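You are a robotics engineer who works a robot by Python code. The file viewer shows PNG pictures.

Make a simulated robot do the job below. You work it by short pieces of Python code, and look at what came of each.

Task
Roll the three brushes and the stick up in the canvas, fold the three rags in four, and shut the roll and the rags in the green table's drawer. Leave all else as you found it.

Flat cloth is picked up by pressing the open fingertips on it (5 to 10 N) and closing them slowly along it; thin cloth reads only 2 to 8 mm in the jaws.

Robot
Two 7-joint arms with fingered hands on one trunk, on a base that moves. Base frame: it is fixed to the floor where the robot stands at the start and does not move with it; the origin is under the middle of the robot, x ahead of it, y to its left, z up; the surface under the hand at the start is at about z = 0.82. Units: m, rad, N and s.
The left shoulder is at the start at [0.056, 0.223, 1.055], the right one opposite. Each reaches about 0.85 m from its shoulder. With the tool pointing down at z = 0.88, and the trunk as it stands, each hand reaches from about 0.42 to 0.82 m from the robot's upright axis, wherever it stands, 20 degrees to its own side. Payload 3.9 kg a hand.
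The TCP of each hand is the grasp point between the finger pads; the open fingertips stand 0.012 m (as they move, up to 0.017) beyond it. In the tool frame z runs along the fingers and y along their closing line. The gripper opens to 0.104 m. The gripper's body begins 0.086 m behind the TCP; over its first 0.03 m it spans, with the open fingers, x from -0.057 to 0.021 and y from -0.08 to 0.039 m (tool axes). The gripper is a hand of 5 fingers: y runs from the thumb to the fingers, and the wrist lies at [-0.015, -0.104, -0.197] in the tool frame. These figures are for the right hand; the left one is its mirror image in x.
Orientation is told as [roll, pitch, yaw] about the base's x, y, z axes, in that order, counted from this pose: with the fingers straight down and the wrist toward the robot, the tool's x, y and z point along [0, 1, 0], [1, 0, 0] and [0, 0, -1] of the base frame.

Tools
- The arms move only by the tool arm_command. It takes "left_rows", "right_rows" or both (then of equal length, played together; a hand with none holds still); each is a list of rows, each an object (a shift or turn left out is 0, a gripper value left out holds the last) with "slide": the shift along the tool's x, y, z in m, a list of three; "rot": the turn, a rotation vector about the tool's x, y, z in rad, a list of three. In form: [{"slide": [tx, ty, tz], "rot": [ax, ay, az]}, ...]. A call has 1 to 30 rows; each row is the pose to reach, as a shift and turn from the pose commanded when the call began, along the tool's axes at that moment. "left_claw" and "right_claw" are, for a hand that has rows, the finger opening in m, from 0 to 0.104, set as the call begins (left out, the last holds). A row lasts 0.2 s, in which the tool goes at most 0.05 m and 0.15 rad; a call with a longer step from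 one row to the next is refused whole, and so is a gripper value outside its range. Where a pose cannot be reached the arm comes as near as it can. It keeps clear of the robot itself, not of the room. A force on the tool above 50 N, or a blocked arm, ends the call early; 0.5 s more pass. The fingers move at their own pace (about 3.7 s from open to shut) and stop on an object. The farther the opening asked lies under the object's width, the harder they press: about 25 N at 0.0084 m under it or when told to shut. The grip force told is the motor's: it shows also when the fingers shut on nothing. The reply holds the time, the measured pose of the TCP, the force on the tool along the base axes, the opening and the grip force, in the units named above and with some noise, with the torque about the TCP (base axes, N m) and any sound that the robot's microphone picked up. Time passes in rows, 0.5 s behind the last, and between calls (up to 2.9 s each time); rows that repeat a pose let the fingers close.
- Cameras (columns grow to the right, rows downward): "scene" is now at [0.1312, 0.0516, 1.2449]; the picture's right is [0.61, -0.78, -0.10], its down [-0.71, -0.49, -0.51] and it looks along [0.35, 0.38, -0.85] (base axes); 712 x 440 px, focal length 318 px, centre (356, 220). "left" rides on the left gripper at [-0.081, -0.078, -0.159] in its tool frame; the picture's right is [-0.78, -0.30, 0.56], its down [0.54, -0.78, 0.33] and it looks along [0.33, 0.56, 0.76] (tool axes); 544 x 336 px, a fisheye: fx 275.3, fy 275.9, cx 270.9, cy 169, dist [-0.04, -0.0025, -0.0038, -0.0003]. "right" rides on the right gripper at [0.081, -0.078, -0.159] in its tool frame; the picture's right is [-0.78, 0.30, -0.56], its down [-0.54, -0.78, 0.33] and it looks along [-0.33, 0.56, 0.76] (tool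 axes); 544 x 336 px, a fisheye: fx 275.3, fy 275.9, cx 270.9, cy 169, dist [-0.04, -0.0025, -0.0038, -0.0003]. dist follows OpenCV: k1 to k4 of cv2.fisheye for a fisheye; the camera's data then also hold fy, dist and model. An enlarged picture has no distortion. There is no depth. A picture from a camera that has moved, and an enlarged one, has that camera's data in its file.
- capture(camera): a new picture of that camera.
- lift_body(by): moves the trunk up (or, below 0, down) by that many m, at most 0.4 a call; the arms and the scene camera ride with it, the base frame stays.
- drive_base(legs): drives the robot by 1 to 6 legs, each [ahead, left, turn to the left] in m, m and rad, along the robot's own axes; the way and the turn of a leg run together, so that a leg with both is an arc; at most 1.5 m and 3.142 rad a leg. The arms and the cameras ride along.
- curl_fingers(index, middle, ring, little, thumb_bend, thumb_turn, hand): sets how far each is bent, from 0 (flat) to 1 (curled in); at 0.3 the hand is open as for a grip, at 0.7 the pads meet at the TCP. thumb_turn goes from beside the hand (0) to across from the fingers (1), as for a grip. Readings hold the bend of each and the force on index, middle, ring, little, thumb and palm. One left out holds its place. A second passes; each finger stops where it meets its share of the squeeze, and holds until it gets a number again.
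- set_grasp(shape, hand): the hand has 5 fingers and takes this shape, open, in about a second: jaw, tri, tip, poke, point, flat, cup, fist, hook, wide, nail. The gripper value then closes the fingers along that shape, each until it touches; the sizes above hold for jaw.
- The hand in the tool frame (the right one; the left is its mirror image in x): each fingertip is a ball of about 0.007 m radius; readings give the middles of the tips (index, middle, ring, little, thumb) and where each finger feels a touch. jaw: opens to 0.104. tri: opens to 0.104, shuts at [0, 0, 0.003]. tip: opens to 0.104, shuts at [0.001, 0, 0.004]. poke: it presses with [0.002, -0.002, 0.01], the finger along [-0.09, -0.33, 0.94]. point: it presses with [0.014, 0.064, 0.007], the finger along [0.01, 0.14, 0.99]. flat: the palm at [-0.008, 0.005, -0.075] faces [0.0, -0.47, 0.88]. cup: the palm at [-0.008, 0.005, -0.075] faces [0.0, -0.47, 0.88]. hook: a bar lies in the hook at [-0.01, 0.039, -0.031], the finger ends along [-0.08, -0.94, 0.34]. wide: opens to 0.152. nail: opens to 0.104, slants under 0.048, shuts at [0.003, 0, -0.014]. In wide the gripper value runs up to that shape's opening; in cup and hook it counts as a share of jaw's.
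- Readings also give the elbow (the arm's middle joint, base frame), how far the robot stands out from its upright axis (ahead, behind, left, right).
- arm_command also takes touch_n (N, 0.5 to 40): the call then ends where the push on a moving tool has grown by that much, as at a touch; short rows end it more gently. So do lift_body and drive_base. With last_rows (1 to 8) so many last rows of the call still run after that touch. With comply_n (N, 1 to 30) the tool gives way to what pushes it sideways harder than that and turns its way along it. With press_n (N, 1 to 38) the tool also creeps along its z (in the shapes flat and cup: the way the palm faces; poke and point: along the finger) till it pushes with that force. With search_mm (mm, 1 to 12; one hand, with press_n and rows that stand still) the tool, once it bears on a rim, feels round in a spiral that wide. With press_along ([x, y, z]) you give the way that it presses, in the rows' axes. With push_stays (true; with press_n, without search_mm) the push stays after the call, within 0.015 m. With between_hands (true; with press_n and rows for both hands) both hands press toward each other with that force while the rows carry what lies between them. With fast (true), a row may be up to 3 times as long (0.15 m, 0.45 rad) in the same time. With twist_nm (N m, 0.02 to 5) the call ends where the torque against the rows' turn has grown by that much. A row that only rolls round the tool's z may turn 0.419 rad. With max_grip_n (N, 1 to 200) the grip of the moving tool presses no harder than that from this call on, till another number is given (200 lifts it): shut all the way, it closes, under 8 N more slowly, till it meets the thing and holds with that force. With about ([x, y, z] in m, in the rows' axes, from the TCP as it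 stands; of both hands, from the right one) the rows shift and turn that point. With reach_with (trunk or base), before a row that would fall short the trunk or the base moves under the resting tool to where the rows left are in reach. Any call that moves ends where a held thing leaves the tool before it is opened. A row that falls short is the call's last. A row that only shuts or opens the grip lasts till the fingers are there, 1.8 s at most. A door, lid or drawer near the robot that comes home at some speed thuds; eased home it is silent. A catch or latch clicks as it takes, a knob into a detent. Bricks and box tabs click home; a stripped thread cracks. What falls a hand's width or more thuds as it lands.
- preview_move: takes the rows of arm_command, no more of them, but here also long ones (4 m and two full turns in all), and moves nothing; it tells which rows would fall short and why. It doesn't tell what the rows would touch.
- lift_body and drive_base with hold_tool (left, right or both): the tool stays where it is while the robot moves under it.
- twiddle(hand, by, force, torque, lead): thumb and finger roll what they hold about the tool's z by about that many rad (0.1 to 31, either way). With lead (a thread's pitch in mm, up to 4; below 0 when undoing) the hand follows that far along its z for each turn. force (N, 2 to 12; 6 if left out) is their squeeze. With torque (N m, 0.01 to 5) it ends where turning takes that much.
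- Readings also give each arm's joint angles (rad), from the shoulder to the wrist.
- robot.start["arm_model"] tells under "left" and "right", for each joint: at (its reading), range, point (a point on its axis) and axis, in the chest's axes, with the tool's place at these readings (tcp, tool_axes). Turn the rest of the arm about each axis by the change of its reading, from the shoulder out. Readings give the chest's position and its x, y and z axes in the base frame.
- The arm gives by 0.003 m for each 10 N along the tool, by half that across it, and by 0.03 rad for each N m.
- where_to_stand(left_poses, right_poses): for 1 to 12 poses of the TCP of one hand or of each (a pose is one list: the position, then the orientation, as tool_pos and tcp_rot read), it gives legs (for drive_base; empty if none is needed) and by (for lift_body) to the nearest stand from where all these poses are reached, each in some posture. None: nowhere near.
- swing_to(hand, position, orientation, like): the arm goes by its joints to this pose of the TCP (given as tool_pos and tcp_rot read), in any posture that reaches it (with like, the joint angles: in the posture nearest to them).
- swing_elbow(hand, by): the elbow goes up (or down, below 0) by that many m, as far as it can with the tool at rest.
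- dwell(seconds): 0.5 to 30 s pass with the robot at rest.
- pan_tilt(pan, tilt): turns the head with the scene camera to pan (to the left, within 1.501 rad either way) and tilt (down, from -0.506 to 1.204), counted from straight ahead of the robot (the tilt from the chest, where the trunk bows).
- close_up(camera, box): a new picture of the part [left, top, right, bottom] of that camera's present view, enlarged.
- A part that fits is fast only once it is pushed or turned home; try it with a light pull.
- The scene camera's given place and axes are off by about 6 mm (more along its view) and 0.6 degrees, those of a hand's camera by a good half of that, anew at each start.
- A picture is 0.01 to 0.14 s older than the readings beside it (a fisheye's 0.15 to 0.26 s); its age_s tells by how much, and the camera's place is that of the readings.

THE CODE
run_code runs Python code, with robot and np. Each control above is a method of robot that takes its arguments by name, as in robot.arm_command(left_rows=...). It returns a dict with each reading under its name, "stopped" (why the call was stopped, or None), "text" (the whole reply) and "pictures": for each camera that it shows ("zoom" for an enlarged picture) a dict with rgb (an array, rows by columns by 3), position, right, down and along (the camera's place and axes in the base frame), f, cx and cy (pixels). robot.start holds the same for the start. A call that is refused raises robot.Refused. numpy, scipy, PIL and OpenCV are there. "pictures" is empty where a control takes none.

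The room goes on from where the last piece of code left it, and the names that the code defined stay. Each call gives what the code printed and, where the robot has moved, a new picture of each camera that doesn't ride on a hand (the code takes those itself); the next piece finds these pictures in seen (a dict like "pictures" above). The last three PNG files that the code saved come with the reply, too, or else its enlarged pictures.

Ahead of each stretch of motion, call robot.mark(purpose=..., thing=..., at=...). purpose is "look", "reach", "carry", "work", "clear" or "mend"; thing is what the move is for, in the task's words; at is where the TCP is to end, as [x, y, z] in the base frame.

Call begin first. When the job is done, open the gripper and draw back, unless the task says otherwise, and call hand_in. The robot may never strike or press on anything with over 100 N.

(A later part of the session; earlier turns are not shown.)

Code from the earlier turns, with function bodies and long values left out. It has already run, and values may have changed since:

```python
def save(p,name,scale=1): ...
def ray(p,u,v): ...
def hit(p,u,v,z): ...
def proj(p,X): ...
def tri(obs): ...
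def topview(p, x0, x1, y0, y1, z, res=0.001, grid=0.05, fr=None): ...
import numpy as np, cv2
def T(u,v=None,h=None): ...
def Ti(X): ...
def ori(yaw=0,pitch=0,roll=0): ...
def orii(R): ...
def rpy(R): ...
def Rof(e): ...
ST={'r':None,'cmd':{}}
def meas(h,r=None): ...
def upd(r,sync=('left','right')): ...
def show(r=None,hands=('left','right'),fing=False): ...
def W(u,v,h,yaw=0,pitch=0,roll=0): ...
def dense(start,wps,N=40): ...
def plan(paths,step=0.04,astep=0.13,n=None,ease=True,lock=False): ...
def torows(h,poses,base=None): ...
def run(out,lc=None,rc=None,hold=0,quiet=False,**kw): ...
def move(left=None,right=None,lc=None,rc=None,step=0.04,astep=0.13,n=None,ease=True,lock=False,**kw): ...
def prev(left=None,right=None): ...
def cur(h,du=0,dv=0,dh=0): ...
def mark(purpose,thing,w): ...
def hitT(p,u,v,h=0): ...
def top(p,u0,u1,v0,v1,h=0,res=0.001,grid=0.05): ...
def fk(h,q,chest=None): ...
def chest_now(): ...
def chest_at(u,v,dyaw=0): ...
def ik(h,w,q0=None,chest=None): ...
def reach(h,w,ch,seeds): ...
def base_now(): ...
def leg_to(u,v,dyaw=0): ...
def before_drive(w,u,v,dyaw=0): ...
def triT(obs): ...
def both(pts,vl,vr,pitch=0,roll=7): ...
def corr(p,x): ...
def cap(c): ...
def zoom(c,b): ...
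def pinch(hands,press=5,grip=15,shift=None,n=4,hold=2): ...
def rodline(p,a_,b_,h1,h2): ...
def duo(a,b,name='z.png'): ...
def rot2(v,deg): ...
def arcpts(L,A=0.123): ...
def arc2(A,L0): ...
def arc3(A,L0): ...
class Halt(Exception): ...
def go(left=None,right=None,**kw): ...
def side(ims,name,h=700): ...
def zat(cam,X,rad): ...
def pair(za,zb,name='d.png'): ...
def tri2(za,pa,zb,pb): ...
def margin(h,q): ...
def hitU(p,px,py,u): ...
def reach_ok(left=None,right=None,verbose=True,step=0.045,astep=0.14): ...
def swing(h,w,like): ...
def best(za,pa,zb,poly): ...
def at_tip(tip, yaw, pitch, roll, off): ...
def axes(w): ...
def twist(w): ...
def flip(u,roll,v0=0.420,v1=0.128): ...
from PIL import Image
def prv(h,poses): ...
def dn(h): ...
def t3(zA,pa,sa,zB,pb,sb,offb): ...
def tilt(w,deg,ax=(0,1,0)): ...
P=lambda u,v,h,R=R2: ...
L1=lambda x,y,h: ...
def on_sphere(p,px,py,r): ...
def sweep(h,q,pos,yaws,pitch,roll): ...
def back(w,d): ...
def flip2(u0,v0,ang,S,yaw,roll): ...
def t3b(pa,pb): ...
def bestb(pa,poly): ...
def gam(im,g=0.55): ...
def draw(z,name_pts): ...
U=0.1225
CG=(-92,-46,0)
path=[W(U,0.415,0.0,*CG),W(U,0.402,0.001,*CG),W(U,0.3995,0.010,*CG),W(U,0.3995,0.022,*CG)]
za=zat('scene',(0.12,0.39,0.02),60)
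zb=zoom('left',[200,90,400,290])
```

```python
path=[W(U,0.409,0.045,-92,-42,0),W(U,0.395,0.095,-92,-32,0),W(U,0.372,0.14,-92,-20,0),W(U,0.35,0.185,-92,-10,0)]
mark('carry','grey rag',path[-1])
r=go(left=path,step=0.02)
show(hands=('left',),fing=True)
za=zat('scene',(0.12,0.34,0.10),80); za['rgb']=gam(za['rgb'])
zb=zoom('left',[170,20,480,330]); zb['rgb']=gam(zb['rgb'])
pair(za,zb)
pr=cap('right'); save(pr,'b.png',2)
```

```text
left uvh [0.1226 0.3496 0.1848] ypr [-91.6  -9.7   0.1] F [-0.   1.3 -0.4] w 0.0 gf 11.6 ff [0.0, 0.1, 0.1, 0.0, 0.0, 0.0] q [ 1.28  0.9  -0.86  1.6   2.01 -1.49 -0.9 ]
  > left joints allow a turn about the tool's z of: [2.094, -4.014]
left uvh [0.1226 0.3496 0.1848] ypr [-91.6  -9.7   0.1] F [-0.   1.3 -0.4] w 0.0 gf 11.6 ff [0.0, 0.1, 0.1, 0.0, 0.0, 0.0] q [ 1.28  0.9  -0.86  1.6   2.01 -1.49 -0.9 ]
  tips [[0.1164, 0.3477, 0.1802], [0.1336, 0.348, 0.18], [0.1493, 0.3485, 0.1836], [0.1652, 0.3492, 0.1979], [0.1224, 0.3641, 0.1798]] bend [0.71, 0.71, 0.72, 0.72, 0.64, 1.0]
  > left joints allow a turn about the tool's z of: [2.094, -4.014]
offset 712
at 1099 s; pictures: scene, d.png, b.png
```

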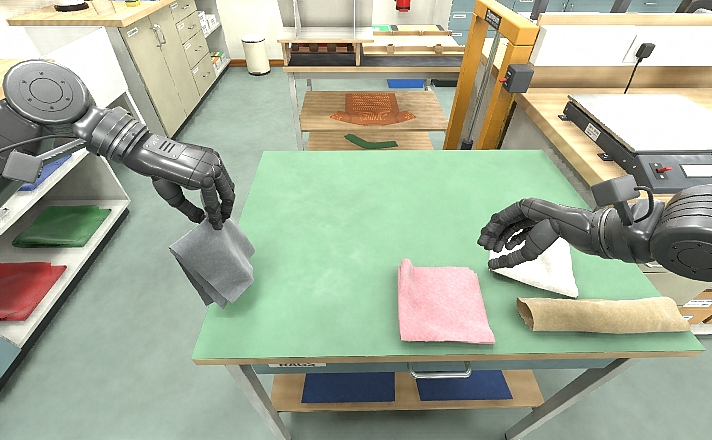

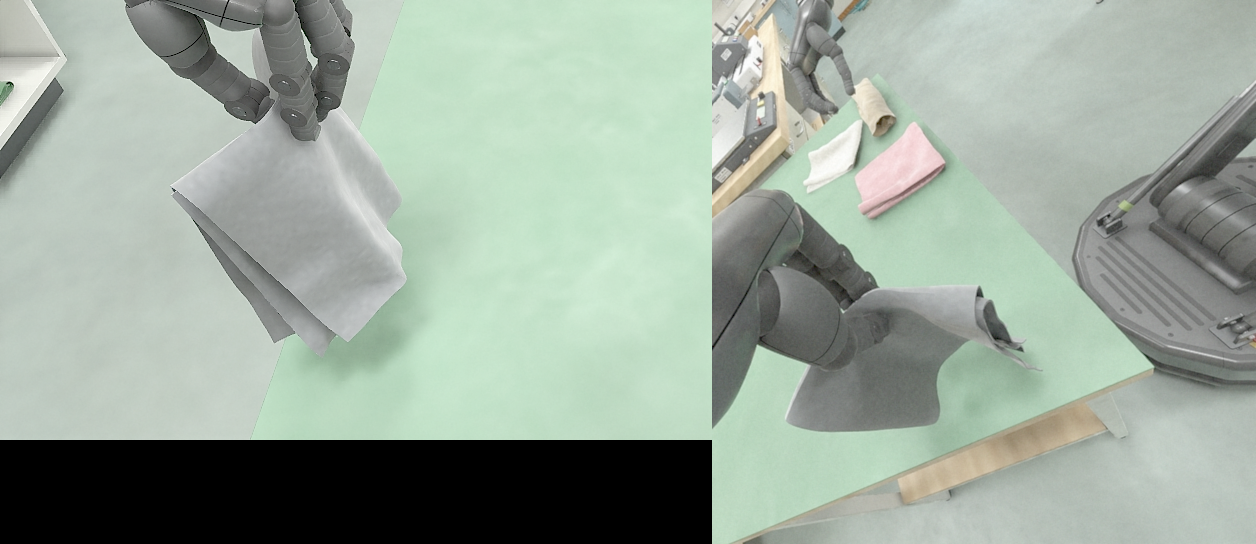

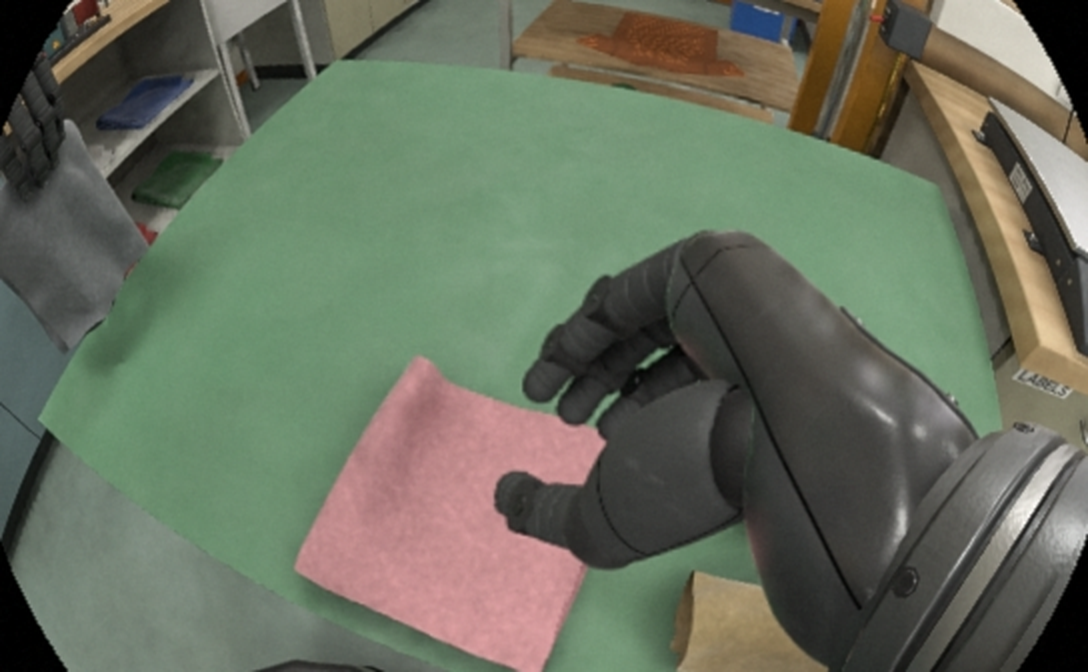

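```python
pl=cap('left'); Image.fromarray(gam(pl['rgb'])).resize((1088,672)).save('c.png')
robot.mark(purpose='look',thing='floor behind the robot',at=[float(x) for x in ST['cmd']['left'][0]])
r=robot.pan_tilt(pan=-1.5,tilt=0.95); upd(r)
p=cap('scene'); 
im=Image.fromarray(p['rgb']).resize((1424,880))
from PIL import ImageDraw
d=ImageDraw.Draw(im)
for u in (-0.6,-0.8,-1.0,-1.2):
    for v in (-0.6,-0.4,-0.2,0.0):
        c=proj(p,T(u,v,-0.82))*2
        d.ellipse([c[0]-4,c[1]-4,c[0]+4,c[1]+4],outline=(255,0,0)); d.text((c[0]+5,c[1]),f'{u},{v}',fill=(255,0,0))
im.save('a.png')
print(r['text'])
```

```text
time_s: 1101.6
left_tool_pos: [0.4152, 0.7162, 1.0048]
left_tcp_rot: [0.004, -0.171, -1.462]
left_ft_force: [-0.2, 1.1, -0.2]
left_wrist_torque: [-0.12, -0.04, 0.03]
left_grip_width: 0.0
left_finger_force: 11.5
left_shape: jaw
left_bend: [0.71, 0.71, 0.72, 0.72, 0.64, 1.0]
left_finger forces: [0.0, 0.0, 0.0, 0.0, 0.0, 0.0]
left_fingertips: [[-0.0062, 0.0013, 0.0049], [0.011, 0.0005, 0.005], [0.0267, 0.0002, 0.0013], [0.0426, 0.0015, -0.0129], [-0.0006, -0.0151, 0.0025]]
left_joint angles: [1.281, 0.906, -0.864, 1.602, 2.011, -1.491, -0.901]
left_elbow: [0.153, 0.956, 1.066]
right_tool_pos: [0.4385, 0.3038, 0.97]
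right_tcp_rot: [0.609, -0.005, 0.138]
right_ft_force: [-0.5, -0.5, -0.4]
right_wrist_torque: [0.08, -0.09, -0.02]
right_grip_width: 0.025
right_finger_force: 0.0
right_shape: jaw
right_bend: [0.6, 0.6, 0.6, 0.6, 0.61, 1.0]
right_finger forces: [0.0, 0.0, 0.1, 0.0, 0.0, 0.1]
right_fingertips: [[0.0066, 0.0205, 0.0043], [-0.0107, 0.0209, 0.0035], [-0.0281, 0.0193, 0.0005], [-0.0419, 0.0229, -0.012], [-0.0001, -0.0217, 0.0027]]
right_joint angles: [2.115, 1.367, -2.11, 2.199, -1.738, 0.607, -2.03]
right_elbow: [0.155, -0.063, 1.159]
trunk travel left (down, up): [-0.248, 0.143]
robot x, y, heading: [-0.0238, 0.4637, 0.13]
stands out: [0.54, 0.4, 0.55, 0.61]
chest position: [-0.0295, 0.4579, 1.1325]
chest axes: [[0.9893, 0.1245, -0.0762], [-0.1249, 0.9922, 0.0003], [0.0756, 0.0092, 0.9971]]
head pan, tilt: [-1.501, 0.949]
at 1102 s; pictures: scene, c.png, a.png
```

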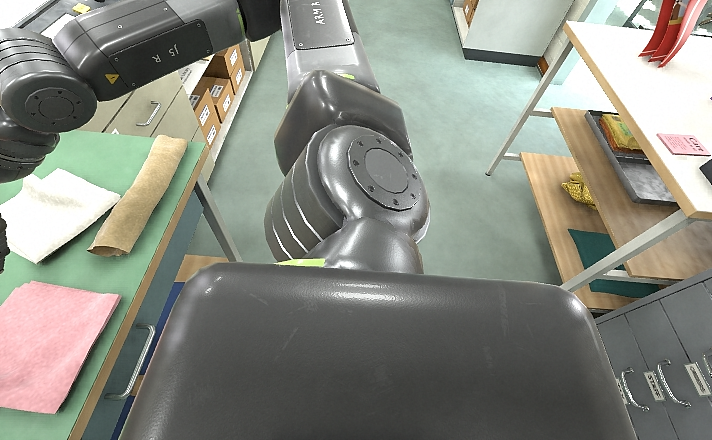

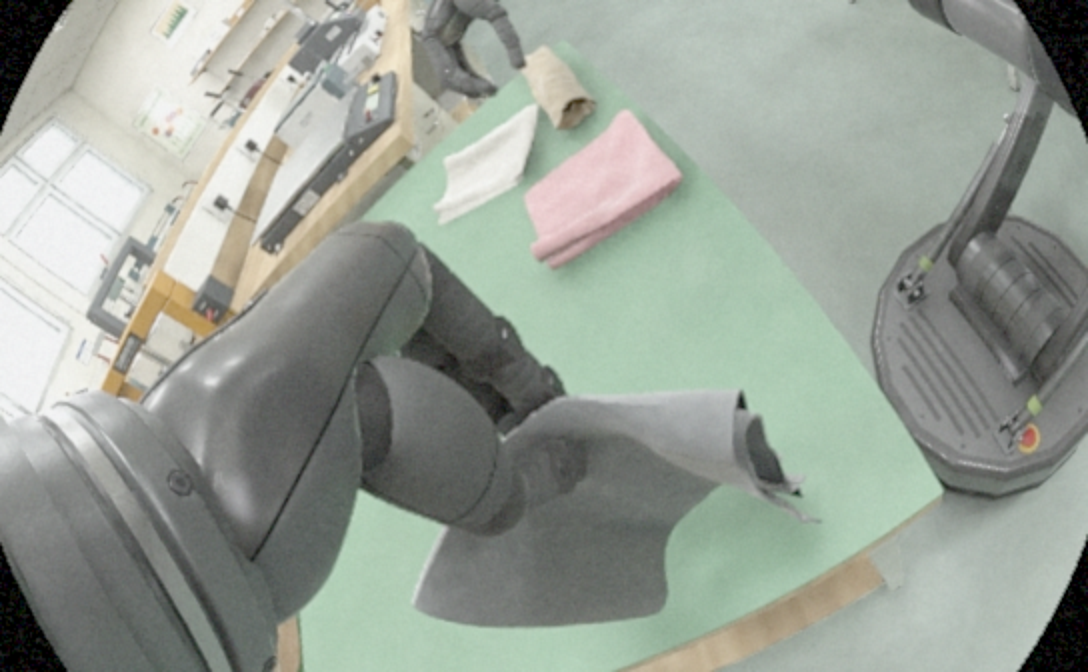

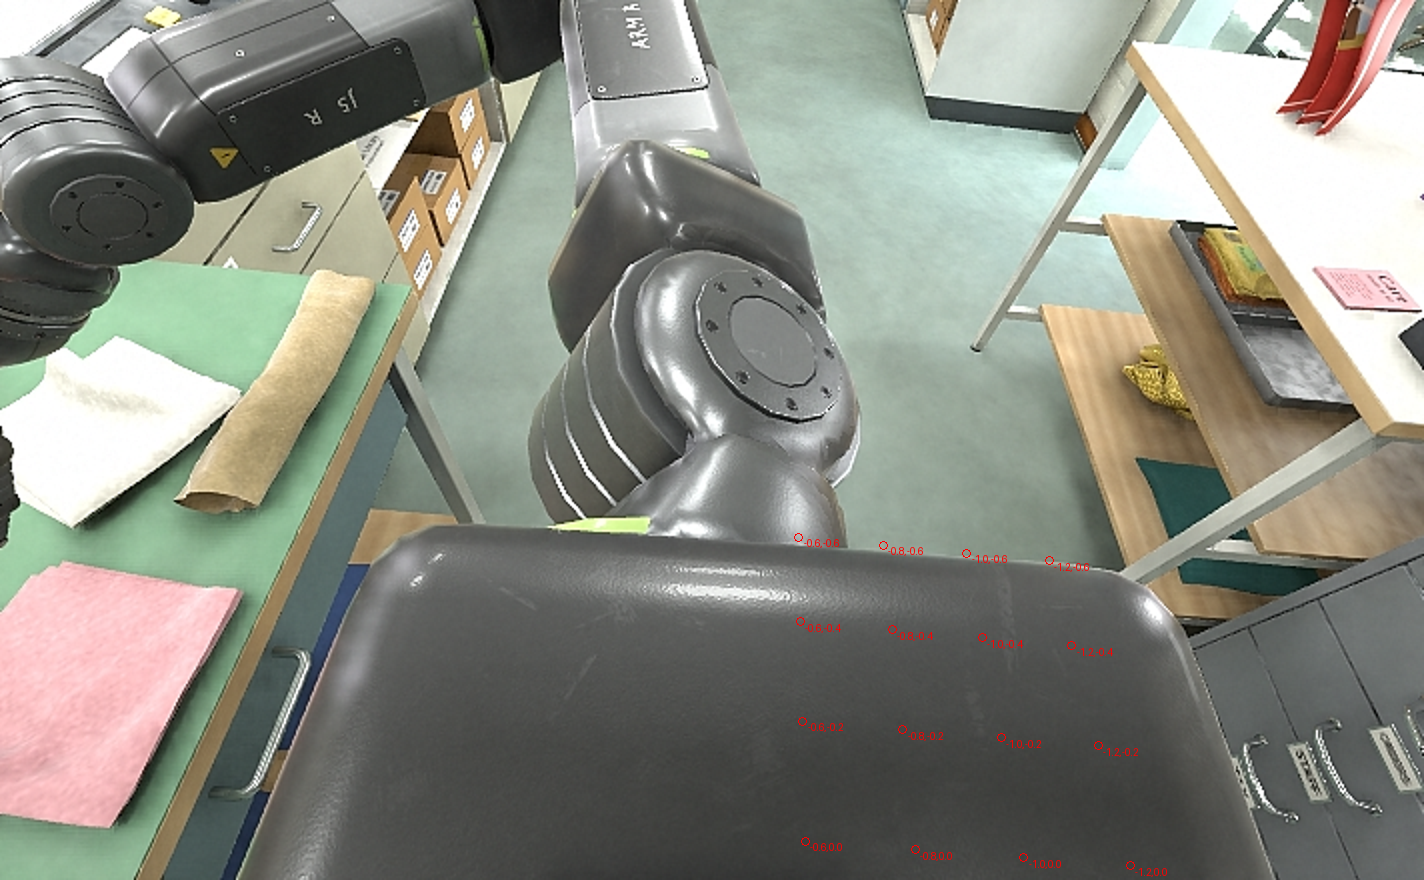

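```python
print('cam',Ti(p['position']))
foot=hitT(p,488,175,-0.82); print('cart foot',foot)
for h in (0.0,0.05,0.1,0.15):
    print(h,'far top',np.round(hitT(p,567,22,h),3),'near top',np.round(hitT(p,690,217,h),3))
for u in (-1.0,-1.1,-1.2,-1.3,-1.4):
    a=hitU(p,668,361,u); b=hitU(p,689,404,u); c=hitU(p,630,370,u); e=hitU(p,712,272,u); f=hitU(p,598,323,u)
    print(u,np.round(a,3),np.round(b,3),'len',round(np.linalg.norm(a-b),3),'next',np.round(c,3),'edge',np.round(e,2),np.round(f,2))
zs=zoom('scene',[70,290,200,430]); save(zs,'b.png',1)
zs2=zoom('scene',[560,250,712,440]); save(zs2,'c.png',1)
```

```text
cam [-0.3166  0.0734  0.4993]
cart foot [-1.1458 -1.2694 -0.82  ]
0.0 far top [-1.106 -1.31   0.   ] near top [-1.072 -0.373  0.   ]
0.05 far top [-1.027 -1.172  0.05 ] near top [-0.996 -0.328  0.05 ]
0.1 far top [-0.948 -1.033  0.1  ] near top [-0.921 -0.284  0.1  ]
0.15 far top [-0.869 -0.895  0.15 ] near top [-0.845 -0.239  0.15 ]
-1.0 [-1.    -0.098 -0.132] [-1.    -0.022 -0.131] len 0.076 next [-1.    -0.098 -0.229] edge [-1.   -0.22  0.03] [-1.   -0.22 -0.27]
-1.1 [-1.1   -0.124 -0.225] [-1.1   -0.036 -0.223] len 0.087 next [-1.1   -0.123 -0.336] edge [-1.1  -0.26 -0.04] [-1.1  -0.26 -0.38]
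-1.2 [-1.2   -0.149 -0.317] [-1.2   -0.051 -0.315] len 0.098 next [-1.2   -0.148 -0.442] edge [-1.2  -0.31 -0.11] [-1.2  -0.3  -0.49]
-1.3 [-1.3   -0.174 -0.409] [-1.3   -0.065 -0.407] len 0.109 next [-1.3   -0.173 -0.549] edge [-1.3  -0.35 -0.18] [-1.3  -0.34 -0.61]
-1.4 [-1.4   -0.199 -0.502] [-1.4   -0.079 -0.499] len 0.12 next [-1.4   -0.198 -0.655] edge [-1.4  -0.39 -0.25] [-1.4  -0.39 -0.72]
at 1102 s; pictures: b.png, c.png
```

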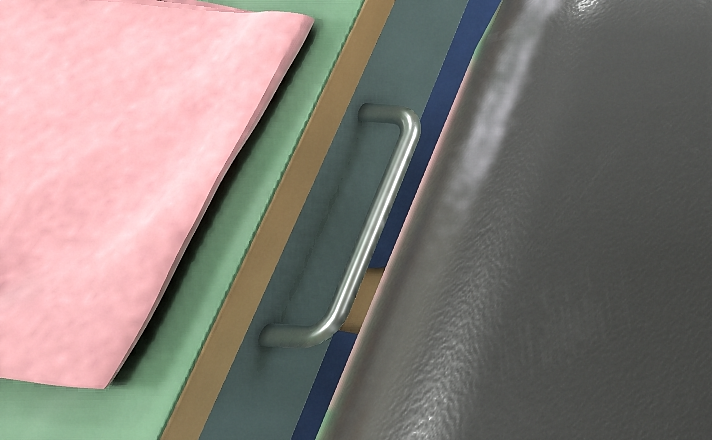

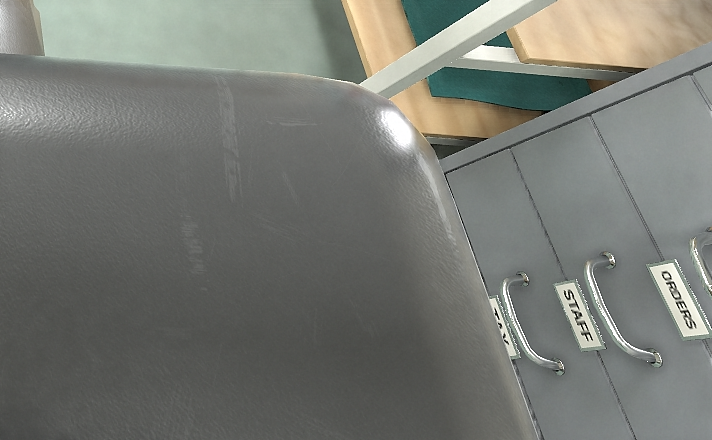

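```python
def chk(h,w,u,v,dz=0,q0=None):
    c=chest_at(u,v); c=(c[0]+np.array([0,0,dz]),c[1])
    seeds=[q0] if q0 is not None else []
    sg=1 if h=='left' else -1
    seeds+= [np.array(ST['r'][h+'_joint angles']), np.array([0.8,0.6,-0.7,1.6,1.6*sg,-1.0*sg,-0.5*sg])]
    bestq=None
    for s in seeds:
        q,e=ik(h,w,s,c)
        if bestq is None or (e<2e-3 and (bestq[1]>2e-3 or margin(h,q)>margin(h,bestq[0]))) or (e<bestq[1] and bestq[1]>2e-3): bestq=(q,e)
    return bestq
print(chest_at(-0.6,0.0)[0], ik('right',ST['cmd']['right']))
tests={'handle shut':('right',W(-0.025,-0.03,-0.075,0,-50,25)),
'handle open':('right',W(-0.33,-0.03,-0.075,0,-25,30)),
'roll pick':('right',W(0.062,-0.29,0.015,7,0,0)),
'roll place':('right',W(-0.24,-0.18,-0.09,0,0,0)),
'white drag':('right',W(0.18,-0.22,0.014,-22,0,0)),
'white clamp':('right',W(-0.005,-0.22,0.012,0,-46,0)),
'white lay':('right',W(-0.17,-0.22,-0.08,0,-25,0)),
'pink clampL':('left',W(-0.005,-0.02,0.012,0,-46,0)),
'pink clampR':('right',W(-0.005,-0.02,0.012,0,-46,0)),
'pink layR':('right',W(-0.17,-0.02,-0.08,0,-25,0)),
'grey lay -90':('left',W(-0.1,0.24,-0.08,-90,-20,0)),
'grey lay 0':('left',W(-0.17,0.19,-0.08,0,-25,0))}
for (u,v,dz) in [(-0.60,-0.03,0),(-0.58,0.05,0),(-0.55,0.0,0.0)]:
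    print(u,v,dz)
    for k,(h,w) in tests.items():
        q,e=chk(h,w,u,v,dz); print('  ',k,round(e,4),round(margin(h,q),2),np.round(q,2))
def P6(w): return [float(x) for x in list(w[0])+list(rpy(w[1]))]
r=robot.where_to_stand(left_poses=[P6(w) for h,w in tests.values() if h=='left'],right_poses=[P6(w) for h,w in tests.values() if h=='right'])
print(r['text'])
```

```text
[-0.2585  0.265   1.1325] (array([ 2.1132,  1.3581, -2.11  ,  2.1971, -1.7456,  0.606 , -2.0195]), 1.0605345099273122e-06)
-0.6 -0.03 0
   handle shut 0.0003 0.5 [ 0.29  0.1  -0.59  1.38 -1.62 -0.21  2.1 ]
   handle open 0.0001 0.28 [-0.47  0.3  -0.69  2.23 -0.68 -0.52  1.1 ]
   roll pick 0.0003 0.96 [ 1.19  0.62 -1.06  1.21  0.9  -1.05  0.41]
   roll place 0.0001 0.26 [ 0.01  0.35 -0.49  2.25 -0.08 -1.47  0.59]
   white drag 0.0191 0.09 [ 1.43 -0.08 -0.37  0.12 -0.04 -0.86  0.66]
   white clamp 0.0001 0.71 [ 0.28  0.34 -0.4   1.81 -0.49 -0.61  0.85]
   white lay 0.0001 0.37 [-0.08  0.49 -0.45  2.14 -0.35 -0.91  0.82]
   pink clampL 0.0002 0.69 [ 0.72  0.28 -1.14  1.63 -0.69 -1.12  1.41]
   pink clampR 0.0001 0.04 [ 0.24 -0.37 -0.34  1.55 -1.02 -0.5   0.7 ]
   pink layR 0.0001 0.07 [-0.17 -0.33 -0.5   1.87 -0.86 -0.78  0.49]
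   grey lay -90 0.0 0.58 [ 0.86  0.75 -0.84  0.93  2.06 -1.43 -1.74]
   grey lay 0 0.0001 0.26 [-0.21 -0.14  0.16  2.14  0.18 -0.79 -0.3 ]
-0.58 0.05 0
   handle shut 0.0 0.53 [ 0.13  0.12 -0.32  1.53 -0.86  0.05  1.27]
   handle open 0.0001 0.19 [-0.63  0.52 -0.5   2.32 -0.67 -0.38  1.26]
   roll pick 0.0004 1.13 [ 1.32  0.84 -1.33  1.24  1.16 -0.88  0.34]
   roll place 0.0001 0.19 [ 0.2   1.   -0.8   2.32  0.16 -1.25  1.12]
   white drag 0.002 0.1 [ 1.43  0.    0.26  0.14 -0.52 -0.88  0.45]
   white clamp 0.0001 0.65 [ 0.21  0.6  -0.37  1.86 -0.42 -0.55  1.03]
   white lay 0.0001 0.34 [-0.19  0.81 -0.38  2.17 -0.3  -0.78  1.07]
   pink clampL 0.0001 0.52 [ 0.89  0.12 -1.4   1.51 -0.63 -1.33  1.54]
   pink clampR 0.0001 0.32 [ 0.2  -0.08 -0.39  1.77 -0.75 -0.61  0.67]
   pink layR 0.0001 0.4 [-0.17  0.   -0.52  2.07 -0.66 -0.9   0.58]
   grey lay -90 0.0 0.78 [ 0.79  0.75 -0.87  1.22  2.02 -1.23 -1.55]
   grey lay 0 0.0006 0.13 [-0.31 -0.27 -0.05  2.17 -0.13 -0.7  -0.17]
-0.55 0.0 0.0
   handle shut 0.0004 0.53 [ 0.1   0.13 -0.48  1.58 -1.59 -0.13  1.99]
   handle open 0.0001 0.22 [-0.71  0.34 -0.59  2.3  -0.8  -0.36  1.17]
   roll pick 0.0001 0.83 [ 0.95  0.72 -0.76  1.46  0.8  -1.18  0.36]
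   roll place 0.0001 0.12 [-0.09  0.61 -0.55  2.39 -0.05 -1.42  0.8 ]
   white drag 0.0001 0.44 [ 1.66  0.23 -2.12  0.7  -1.73  0.84 -2.04]
   white clamp 0.0001 0.54 [ 0.13  0.46 -0.36  1.97 -0.49 -0.62  0.91]
   white lay 0.0001 0.26 [-0.28  0.6  -0.38  2.26 -0.4  -0.84  0.91]
   pink clampL 0.0001 0.67 [ 0.75  0.27 -1.3   1.73 -0.7  -1.32  1.45]
   pink clampR 0.0001 0.13 [ 0.09 -0.27 -0.4   1.78 -0.92 -0.55  0.63]
   pink layR 0.0001 0.19 [-0.32 -0.21 -0.55  2.04 -0.85 -0.79  0.53]
   grey lay -90 0.0 0.75 [ 0.71  0.88 -0.83  1.28  2.1  -1.26 -1.62]
   grey lay 0 0.0001 0.26 [ 0.35  0.99 -1.22  2.26  2.6   1.19 -1.56]
legs: [[-0.075, -0.075, 0.0]]
by: 0.1
at 1102 s; pictures: scene
```

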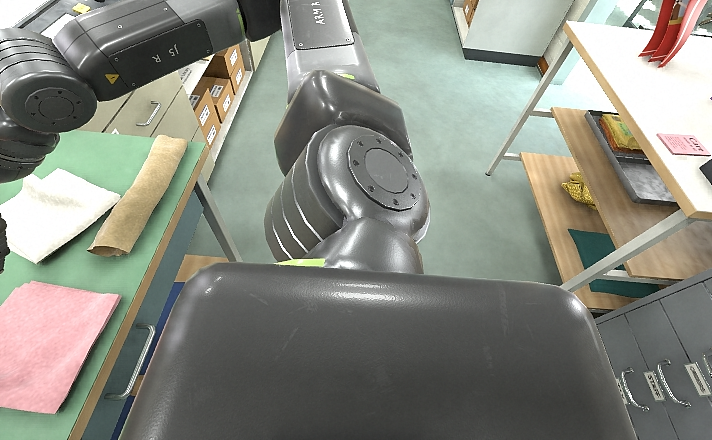

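```python
p_side=p; zs_side=zs; zs2_side=zs2
leg=leg_to(-0.56,0.04); print(leg)
mark('carry','grey rag',W(-0.09,0.23,0.185,-92,-10,0))
r=robot.drive_base(legs=[leg]); upd(r); print(r['stopped'],base_now(),r['stands out'])
pb=cap('scene'); zb2=zoom('scene',[540,200,712,440]); save(zb2,'c.png',1); save(pb,'a.png',2)
show()
```

```text
[-0.21284861880852363, -0.12049653122341011, 0.007000000000000006]
None [-0.5661  0.0322 -0.008 ] [0.53, 0.4, 0.55, 0.61]
left uvh [-0.096   0.2315  0.1853] ypr [-91.2  -9.8   0.2] F [-0.3  0.9  0.2] w 0.0 gf 12.6 ff [0.1, 0.0, 0.0, 0.0, 0.1, 0.0] q [ 1.28  0.91 -0.86  1.6   2.01 -1.49 -0.9 ]
right uvh [-0.126  -0.1805  0.1501] ypr [ 0.5 -0.3 34.9] F [-0.3 -0.6 -0.3] w 0.025 gf 0.1 ff [0.0, 0.1, 0.0, 0.1, 0.1, 0.0] q [ 2.12  1.37 -2.11  2.2  -1.74  0.61 -2.03]
at 1105 s; pictures: scene, c.png, a.png
```

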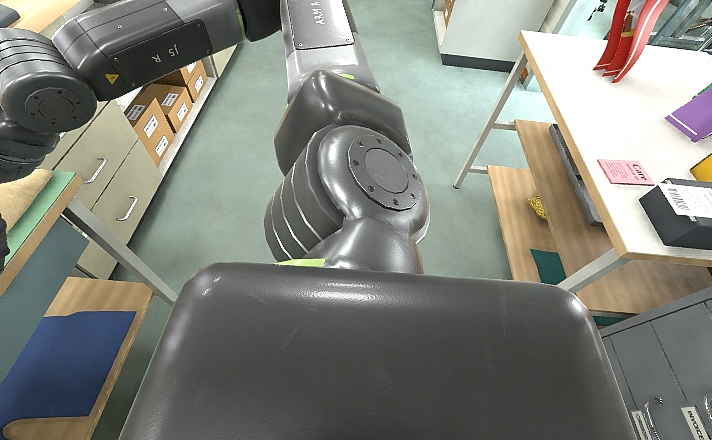

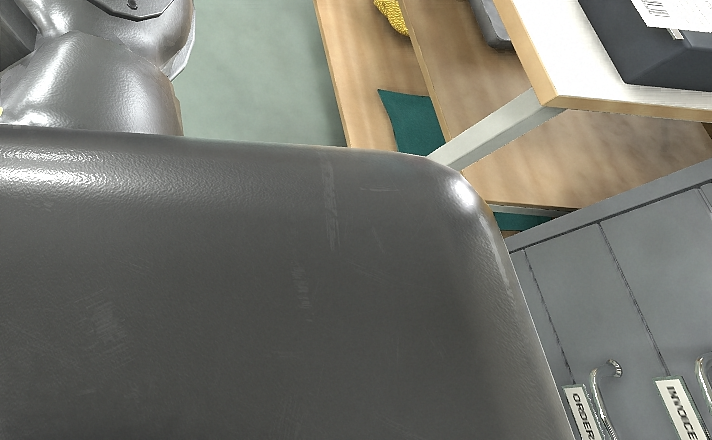

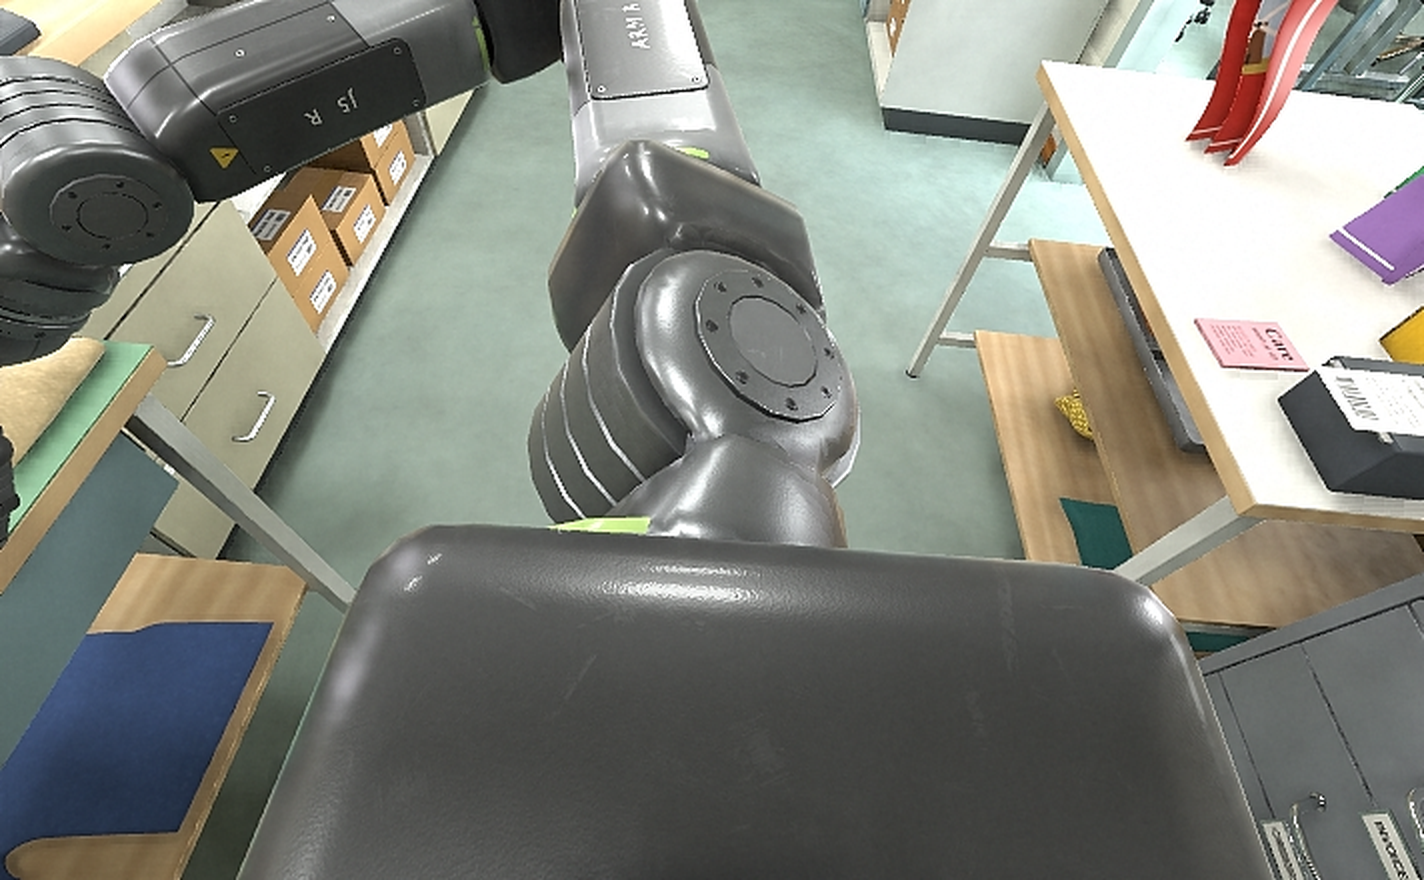

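```python
print('cabinet',triT([(zs2_side,706,232),(zb2,615,368)]))
mark('look','drawer handle',ST['cmd']['right'])
r=robot.pan_tilt(pan=0.0,tilt=0.85); upd(r)
p=cap('scene'); save(p,'a.png',2)
zh=zat('scene',(-0.02,-0.03,-0.06),45); save(zh,'b.png',1)
pr=cap('right'); Image.fromarray(gam(pr['rgb'])).resize((1088,672)).save('c.png')
```

```text
cabinet (array([-1.3321, -0.1819, -0.3103]), [0.0033, 0.0033])
at 1108 s; pictures: scene, a.png, b.png, c.png
```

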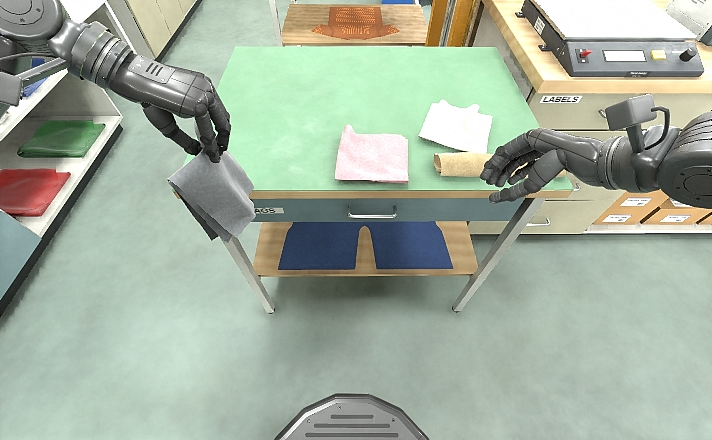

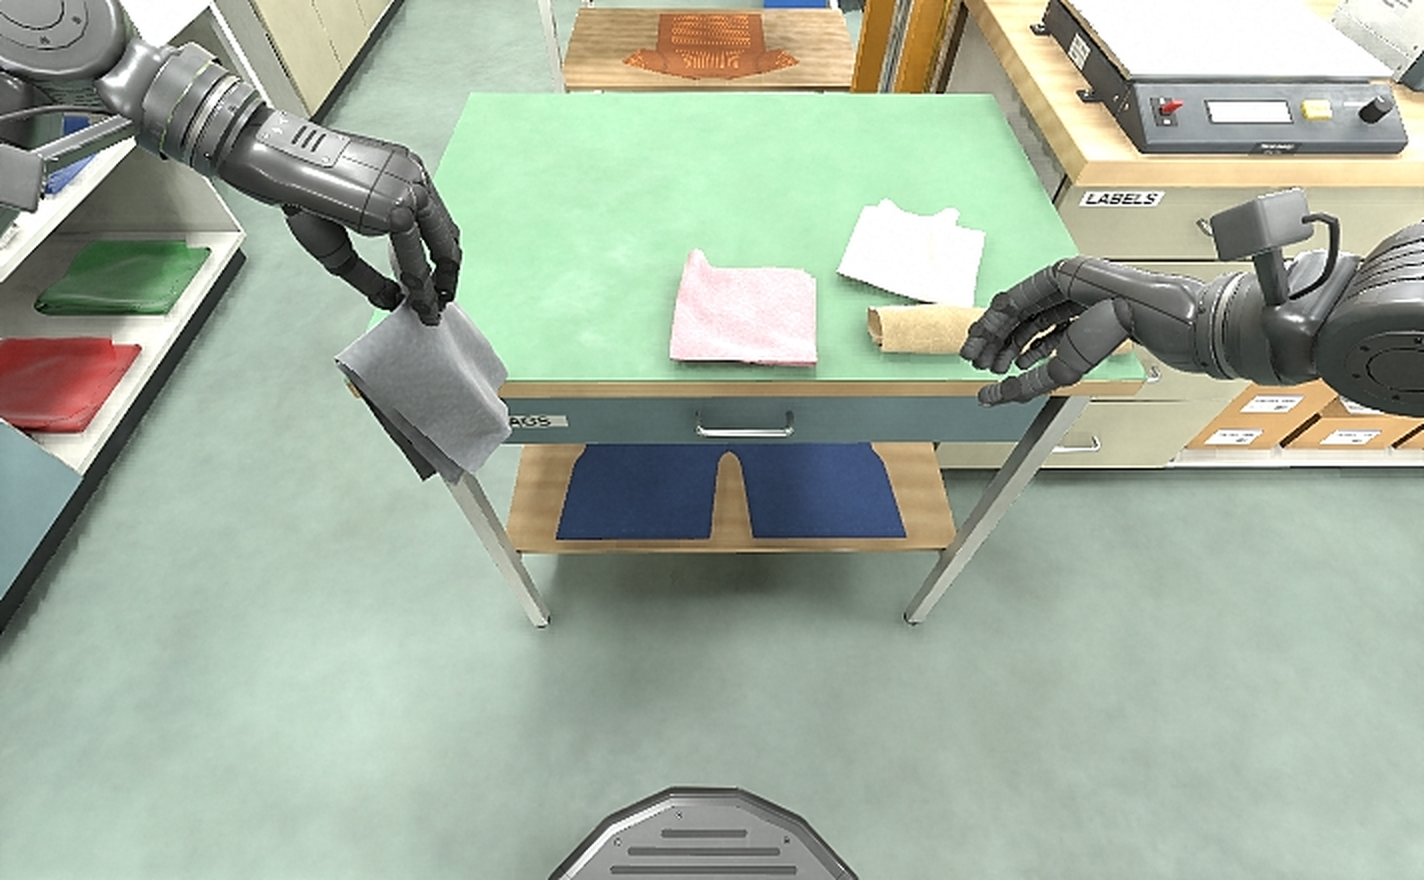

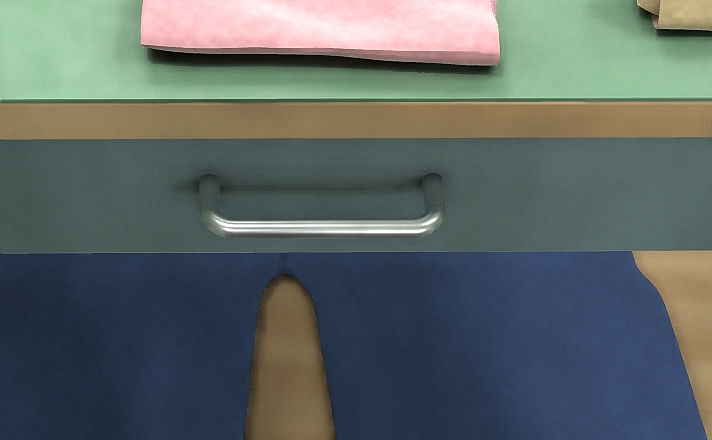

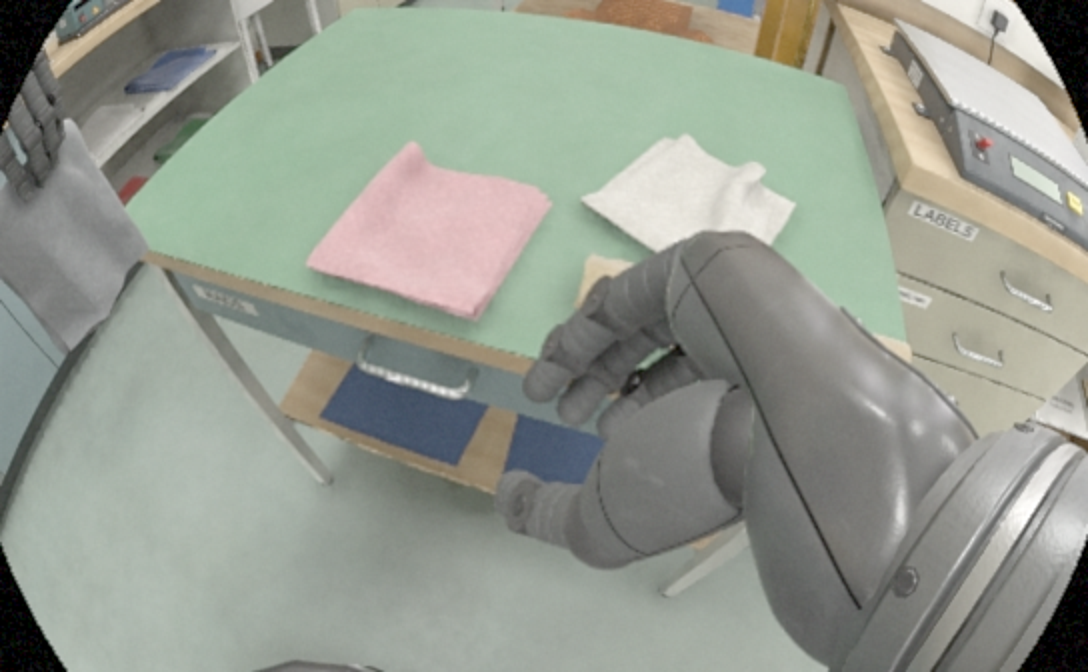

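```python
zr=zoom('right',[165,145,255,215]); zr['rgb']=gam(zr['rgb']); save(zr,'c.png',1)
for nm,a,b in [('Lbase',(209,180),(266,336)),('Rbase',(433,179),(364,112)),('Lcorner',(217,223),(328,333)),('Rcorner',(428,223),(410,121))]:
    print(nm,triT([(zh,*a),(zs_side,*b)]))
print('top edge',hitT(zh,322,101,0),'lower edge',hitU(zh,322,138,0.0),'drawer bottom',[np.round(hitU(zh,322,253,u),3) for u in (0,0.02,0.04)])
for x,y in [(348,163),(470,93),(995,95),(1143,380),(345,380)]: print(np.round(hitT(p,x/2,y/2,0),3))
```

```text
Lbase (array([ 0.0032,  0.0381, -0.062 ]), [0.002, 0.002])
Rbase (array([ 0.0056, -0.0662, -0.0637]), [0.0023, 0.0023])
Lcorner (array([-0.0265,  0.0348, -0.0561]), [0.0026, 0.0026])
Rcorner (array([-0.0196, -0.0628, -0.0639]), [0.0014, 0.0014])
top edge [-0.0016 -0.0127  0.    ] lower edge [ 0.     -0.0142 -0.0265] drawer bottom [array([-0.   , -0.019, -0.114]), array([ 0.02 , -0.021, -0.141]), array([ 0.04 , -0.023, -0.168])]
[0.407 0.537 0.   ]
[0.617 0.411 0.   ]
[ 0.633 -0.45   0.   ]
[ 0.004 -0.439  0.   ]
[-0.003  0.404  0.   ]
at 1108 s; pictures: c.png
```

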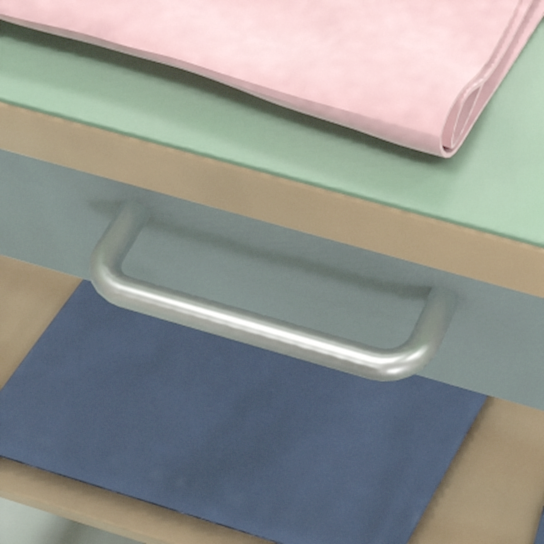

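```python
for nm,a,b,c in [('Lbase',(209,180),(266,336),(133,210)),('Rbase',(433,179),(364,112),(443,297)),('Lcorner',(215,222),(328,333),(108,280)),('Rcorner',(430,222),(410,121),(408,362))]:
    print(nm,triT([(zh,*a),(zr,*c)]),triT([(zh,*a),(zs_side,*b),(zr,*c)]))
print('edge by right cam',hitT(zr,0,100,0),hitT(zr,543,240,0))
print('edge by side cam',hitT(zs_side,360,0,0),hitT(zs_side,160,438,0))
for h in (-0.06,-0.07,-0.08):
    print(h,np.round(hitT(zh,322,228,h),4),np.round(hitT(zr,250,325,h),4),np.round(hitT(zs_side,372,232,h),4))
```

```text
Lbase (array([ 0.0271,  0.0368, -0.0895]), [0.0008, 0.0008]) (array([ 0.0243,  0.0372, -0.09  ]), [0.0019, 0.0053, 0.0035])
Rbase (array([ 0.0279, -0.0727, -0.0893]), [0.0004, 0.0004]) (array([ 0.0254, -0.0722, -0.0901]), [0.0022, 0.0052, 0.003])
Lcorner (array([ 0.0025,  0.0334, -0.0924]), [0.0002, 0.0002]) (array([-0.0011,  0.0337, -0.0928]), [0.0033, 0.0066, 0.0034])
Rcorner (array([ 0.0046, -0.07  , -0.0934]), [0.0003, 0.0003]) (array([ 0.0012, -0.0697, -0.0932]), [0.0022, 0.0054, 0.0033])
edge by right cam [-0.0002  0.0376  0.    ] [ 0.0027 -0.1187  0.    ]
edge by side cam [-0.0064 -0.1015 -0.    ] [-0.0104  0.0805  0.    ]
-0.06 [-0.0249 -0.0152 -0.06  ] [-0.0146 -0.0319 -0.06  ] [-0.0263 -0.0068 -0.06  ]
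-0.07 [-0.0174 -0.016  -0.07  ] [-0.0097 -0.0275 -0.07  ] [-0.0212 -0.0083 -0.07  ]
-0.08 [-0.0099 -0.0168 -0.08  ] [-0.0048 -0.023  -0.08  ] [-0.016  -0.0097 -0.08  ]
at 1108 s; pictures: none, as the robot has not moved
```

```python
def follow(h,path,q=None,chest=None,nsub=8):
    q=np.array(ST['r'][h+'_joint angles']) if q is None else np.array(q)
    from scipy.spatial.transform import Rotation as R_, Slerp
    prev_=fk(h,q,chest)[:2] if False else ST['cmd'][h]
    for w in path:
        s=Slerp([0,1],R_.from_matrix([prev_[1],w[1]]))
        for t in np.linspace(0,1,nsub+1)[1:]:
            q,e=ik(h,(prev_[0]+t*(w[0]-prev_[0]),s(t).as_matrix()),q,chest)
        print(np.round(Ti(w[0]),3),round(e,4),round(margin(h,q),2),np.round(q,2)); prev_=w
    return q
for rol,pe in [(8,-72),(12,-55)]:
    path=[W(-0.13,-0.10,0.04,0,-35,25),W(-0.07,-0.02,-0.072,0,-70,rol),W(0.007,-0.012,-0.094,0,-72,rol),W(-0.15,-0.012,-0.094,0,(pe-72)/2,rol),W(-0.32,-0.012,-0.094,0,pe,rol)]
    print(prv('right',path)[:600])
    follow('right',path)
for pe in (-72,-55):
  for uu in (0.007,-0.15,-0.32):
    q,e=chk('right',W(uu,-0.012,-0.094,0,pe,10),-0.566,0.032,0,np.array([0.1,0.2,-0.3,1.5,-0.8,0.2,1.2])); print(pe,uu,round(e,4),np.round(q,2))
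```

```text
right hand would fall short: row 2, 3, 4, 5 (row 2: joint 5, 7 at its end (1 is at the shoulder); short by 0.121 m and 0.541 rad; another posture of the arm reaches the last pose; with reach_with the robot looks for a place from which the rows are in reach)
right fingertips at the last pose, as now bent (base frame): [[0.034, 0.306, 0.744], [0.039, 0.289, 0.743], [0.04, 0.272, 0.743], [0.033, 0.255, 0.75], [0.022, 0.298, 0.705]]
[-0.13 -0.1   0.04] 0.0 0.03 [-0.13  0.29 -0.14  2.33 -2.83  0.73 -2.8 ]
[-0.07  -0.02  -0.072] 0.0801 0.03 [ 0.06  0.21 -0.46  1.38 -2.83 -0.61 -2.97]
[ 0.007 -0.012 -0.094] 0.0687 0.03 [ 0.37  0.07 -0.52  0.84 -2.83 -0.88 -2.97]
[-0.15  -0.012 -0.094] 0.0919 0.03 [-0.11  0.21 -0.49  1.4  -2.83 -0.8  -2.97]
[-0.32  -0.012 -0.094] 0.1139 0.03 [-0.51  0.24 -0.5   1.54 -2.83 -1.07 -2.97]
right hand would fall short: row 2, 3, 4, 5 (row 2: joint 5, 7 at its end (1 is at the shoulder); short by 0.118 m and 0.506 rad; another posture of the arm reaches the last pose; with reach_with the robot looks for a place from which the rows are in reach)
right fingertips at the last pose, as now bent (base frame): [[0.038, 0.306, 0.741], [0.044, 0.29, 0.739], [0.046, 0.273, 0.738], [0.042, 0.256, 0.746], [0.016, 0.297, 0.707]]
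[-0.13 -0.1   0.04] 0.0 0.03 [-0.13  0.29 -0.14  2.33 -2.83  0.73 -2.8 ]
[-0.07  -0.02  -0.072] 0.0675 0.03 [ 0.07  0.22 -0.48  1.39 -2.83 -0.61 -2.97]
[ 0.007 -0.012 -0.094] 0.0562 0.03 [ 0.36  0.09 -0.54  0.88 -2.83 -0.85 -2.97]
[-0.15  -0.012 -0.094] 0.0762 0.03 [-0.16  0.26 -0.46  1.58 -2.83 -0.52 -2.97]
[-0.32  -0.012 -0.094] 0.094 0.03 [-0.64  0.35 -0.43  1.89 -2.83 -0.54 -2.97]
-72 0.007 0.0001 [ 0.19 -0.37  0.19  1.06 -0.59  0.77  0.21]
-72 -0.15 0.0001 [-0.31 -0.37  0.02  1.49 -0.55  0.81  0.22]
-72 -0.32 0.0001 [-0.2   0.44 -1.2   1.63 -2.19 -1.36  2.2 ]
-55 0.007 0.0001 [ 0.24  0.13 -0.63  1.37 -1.73 -0.48  2.05]
-55 -0.15 0.0001 [-0.14  0.26 -0.71  1.76 -1.8  -0.63  1.97]
-55 -0.32 0.0001 [-0.39  0.45 -1.01  1.89 -1.99 -1.02  2.03]
at 1108 s; pictures: scene
```

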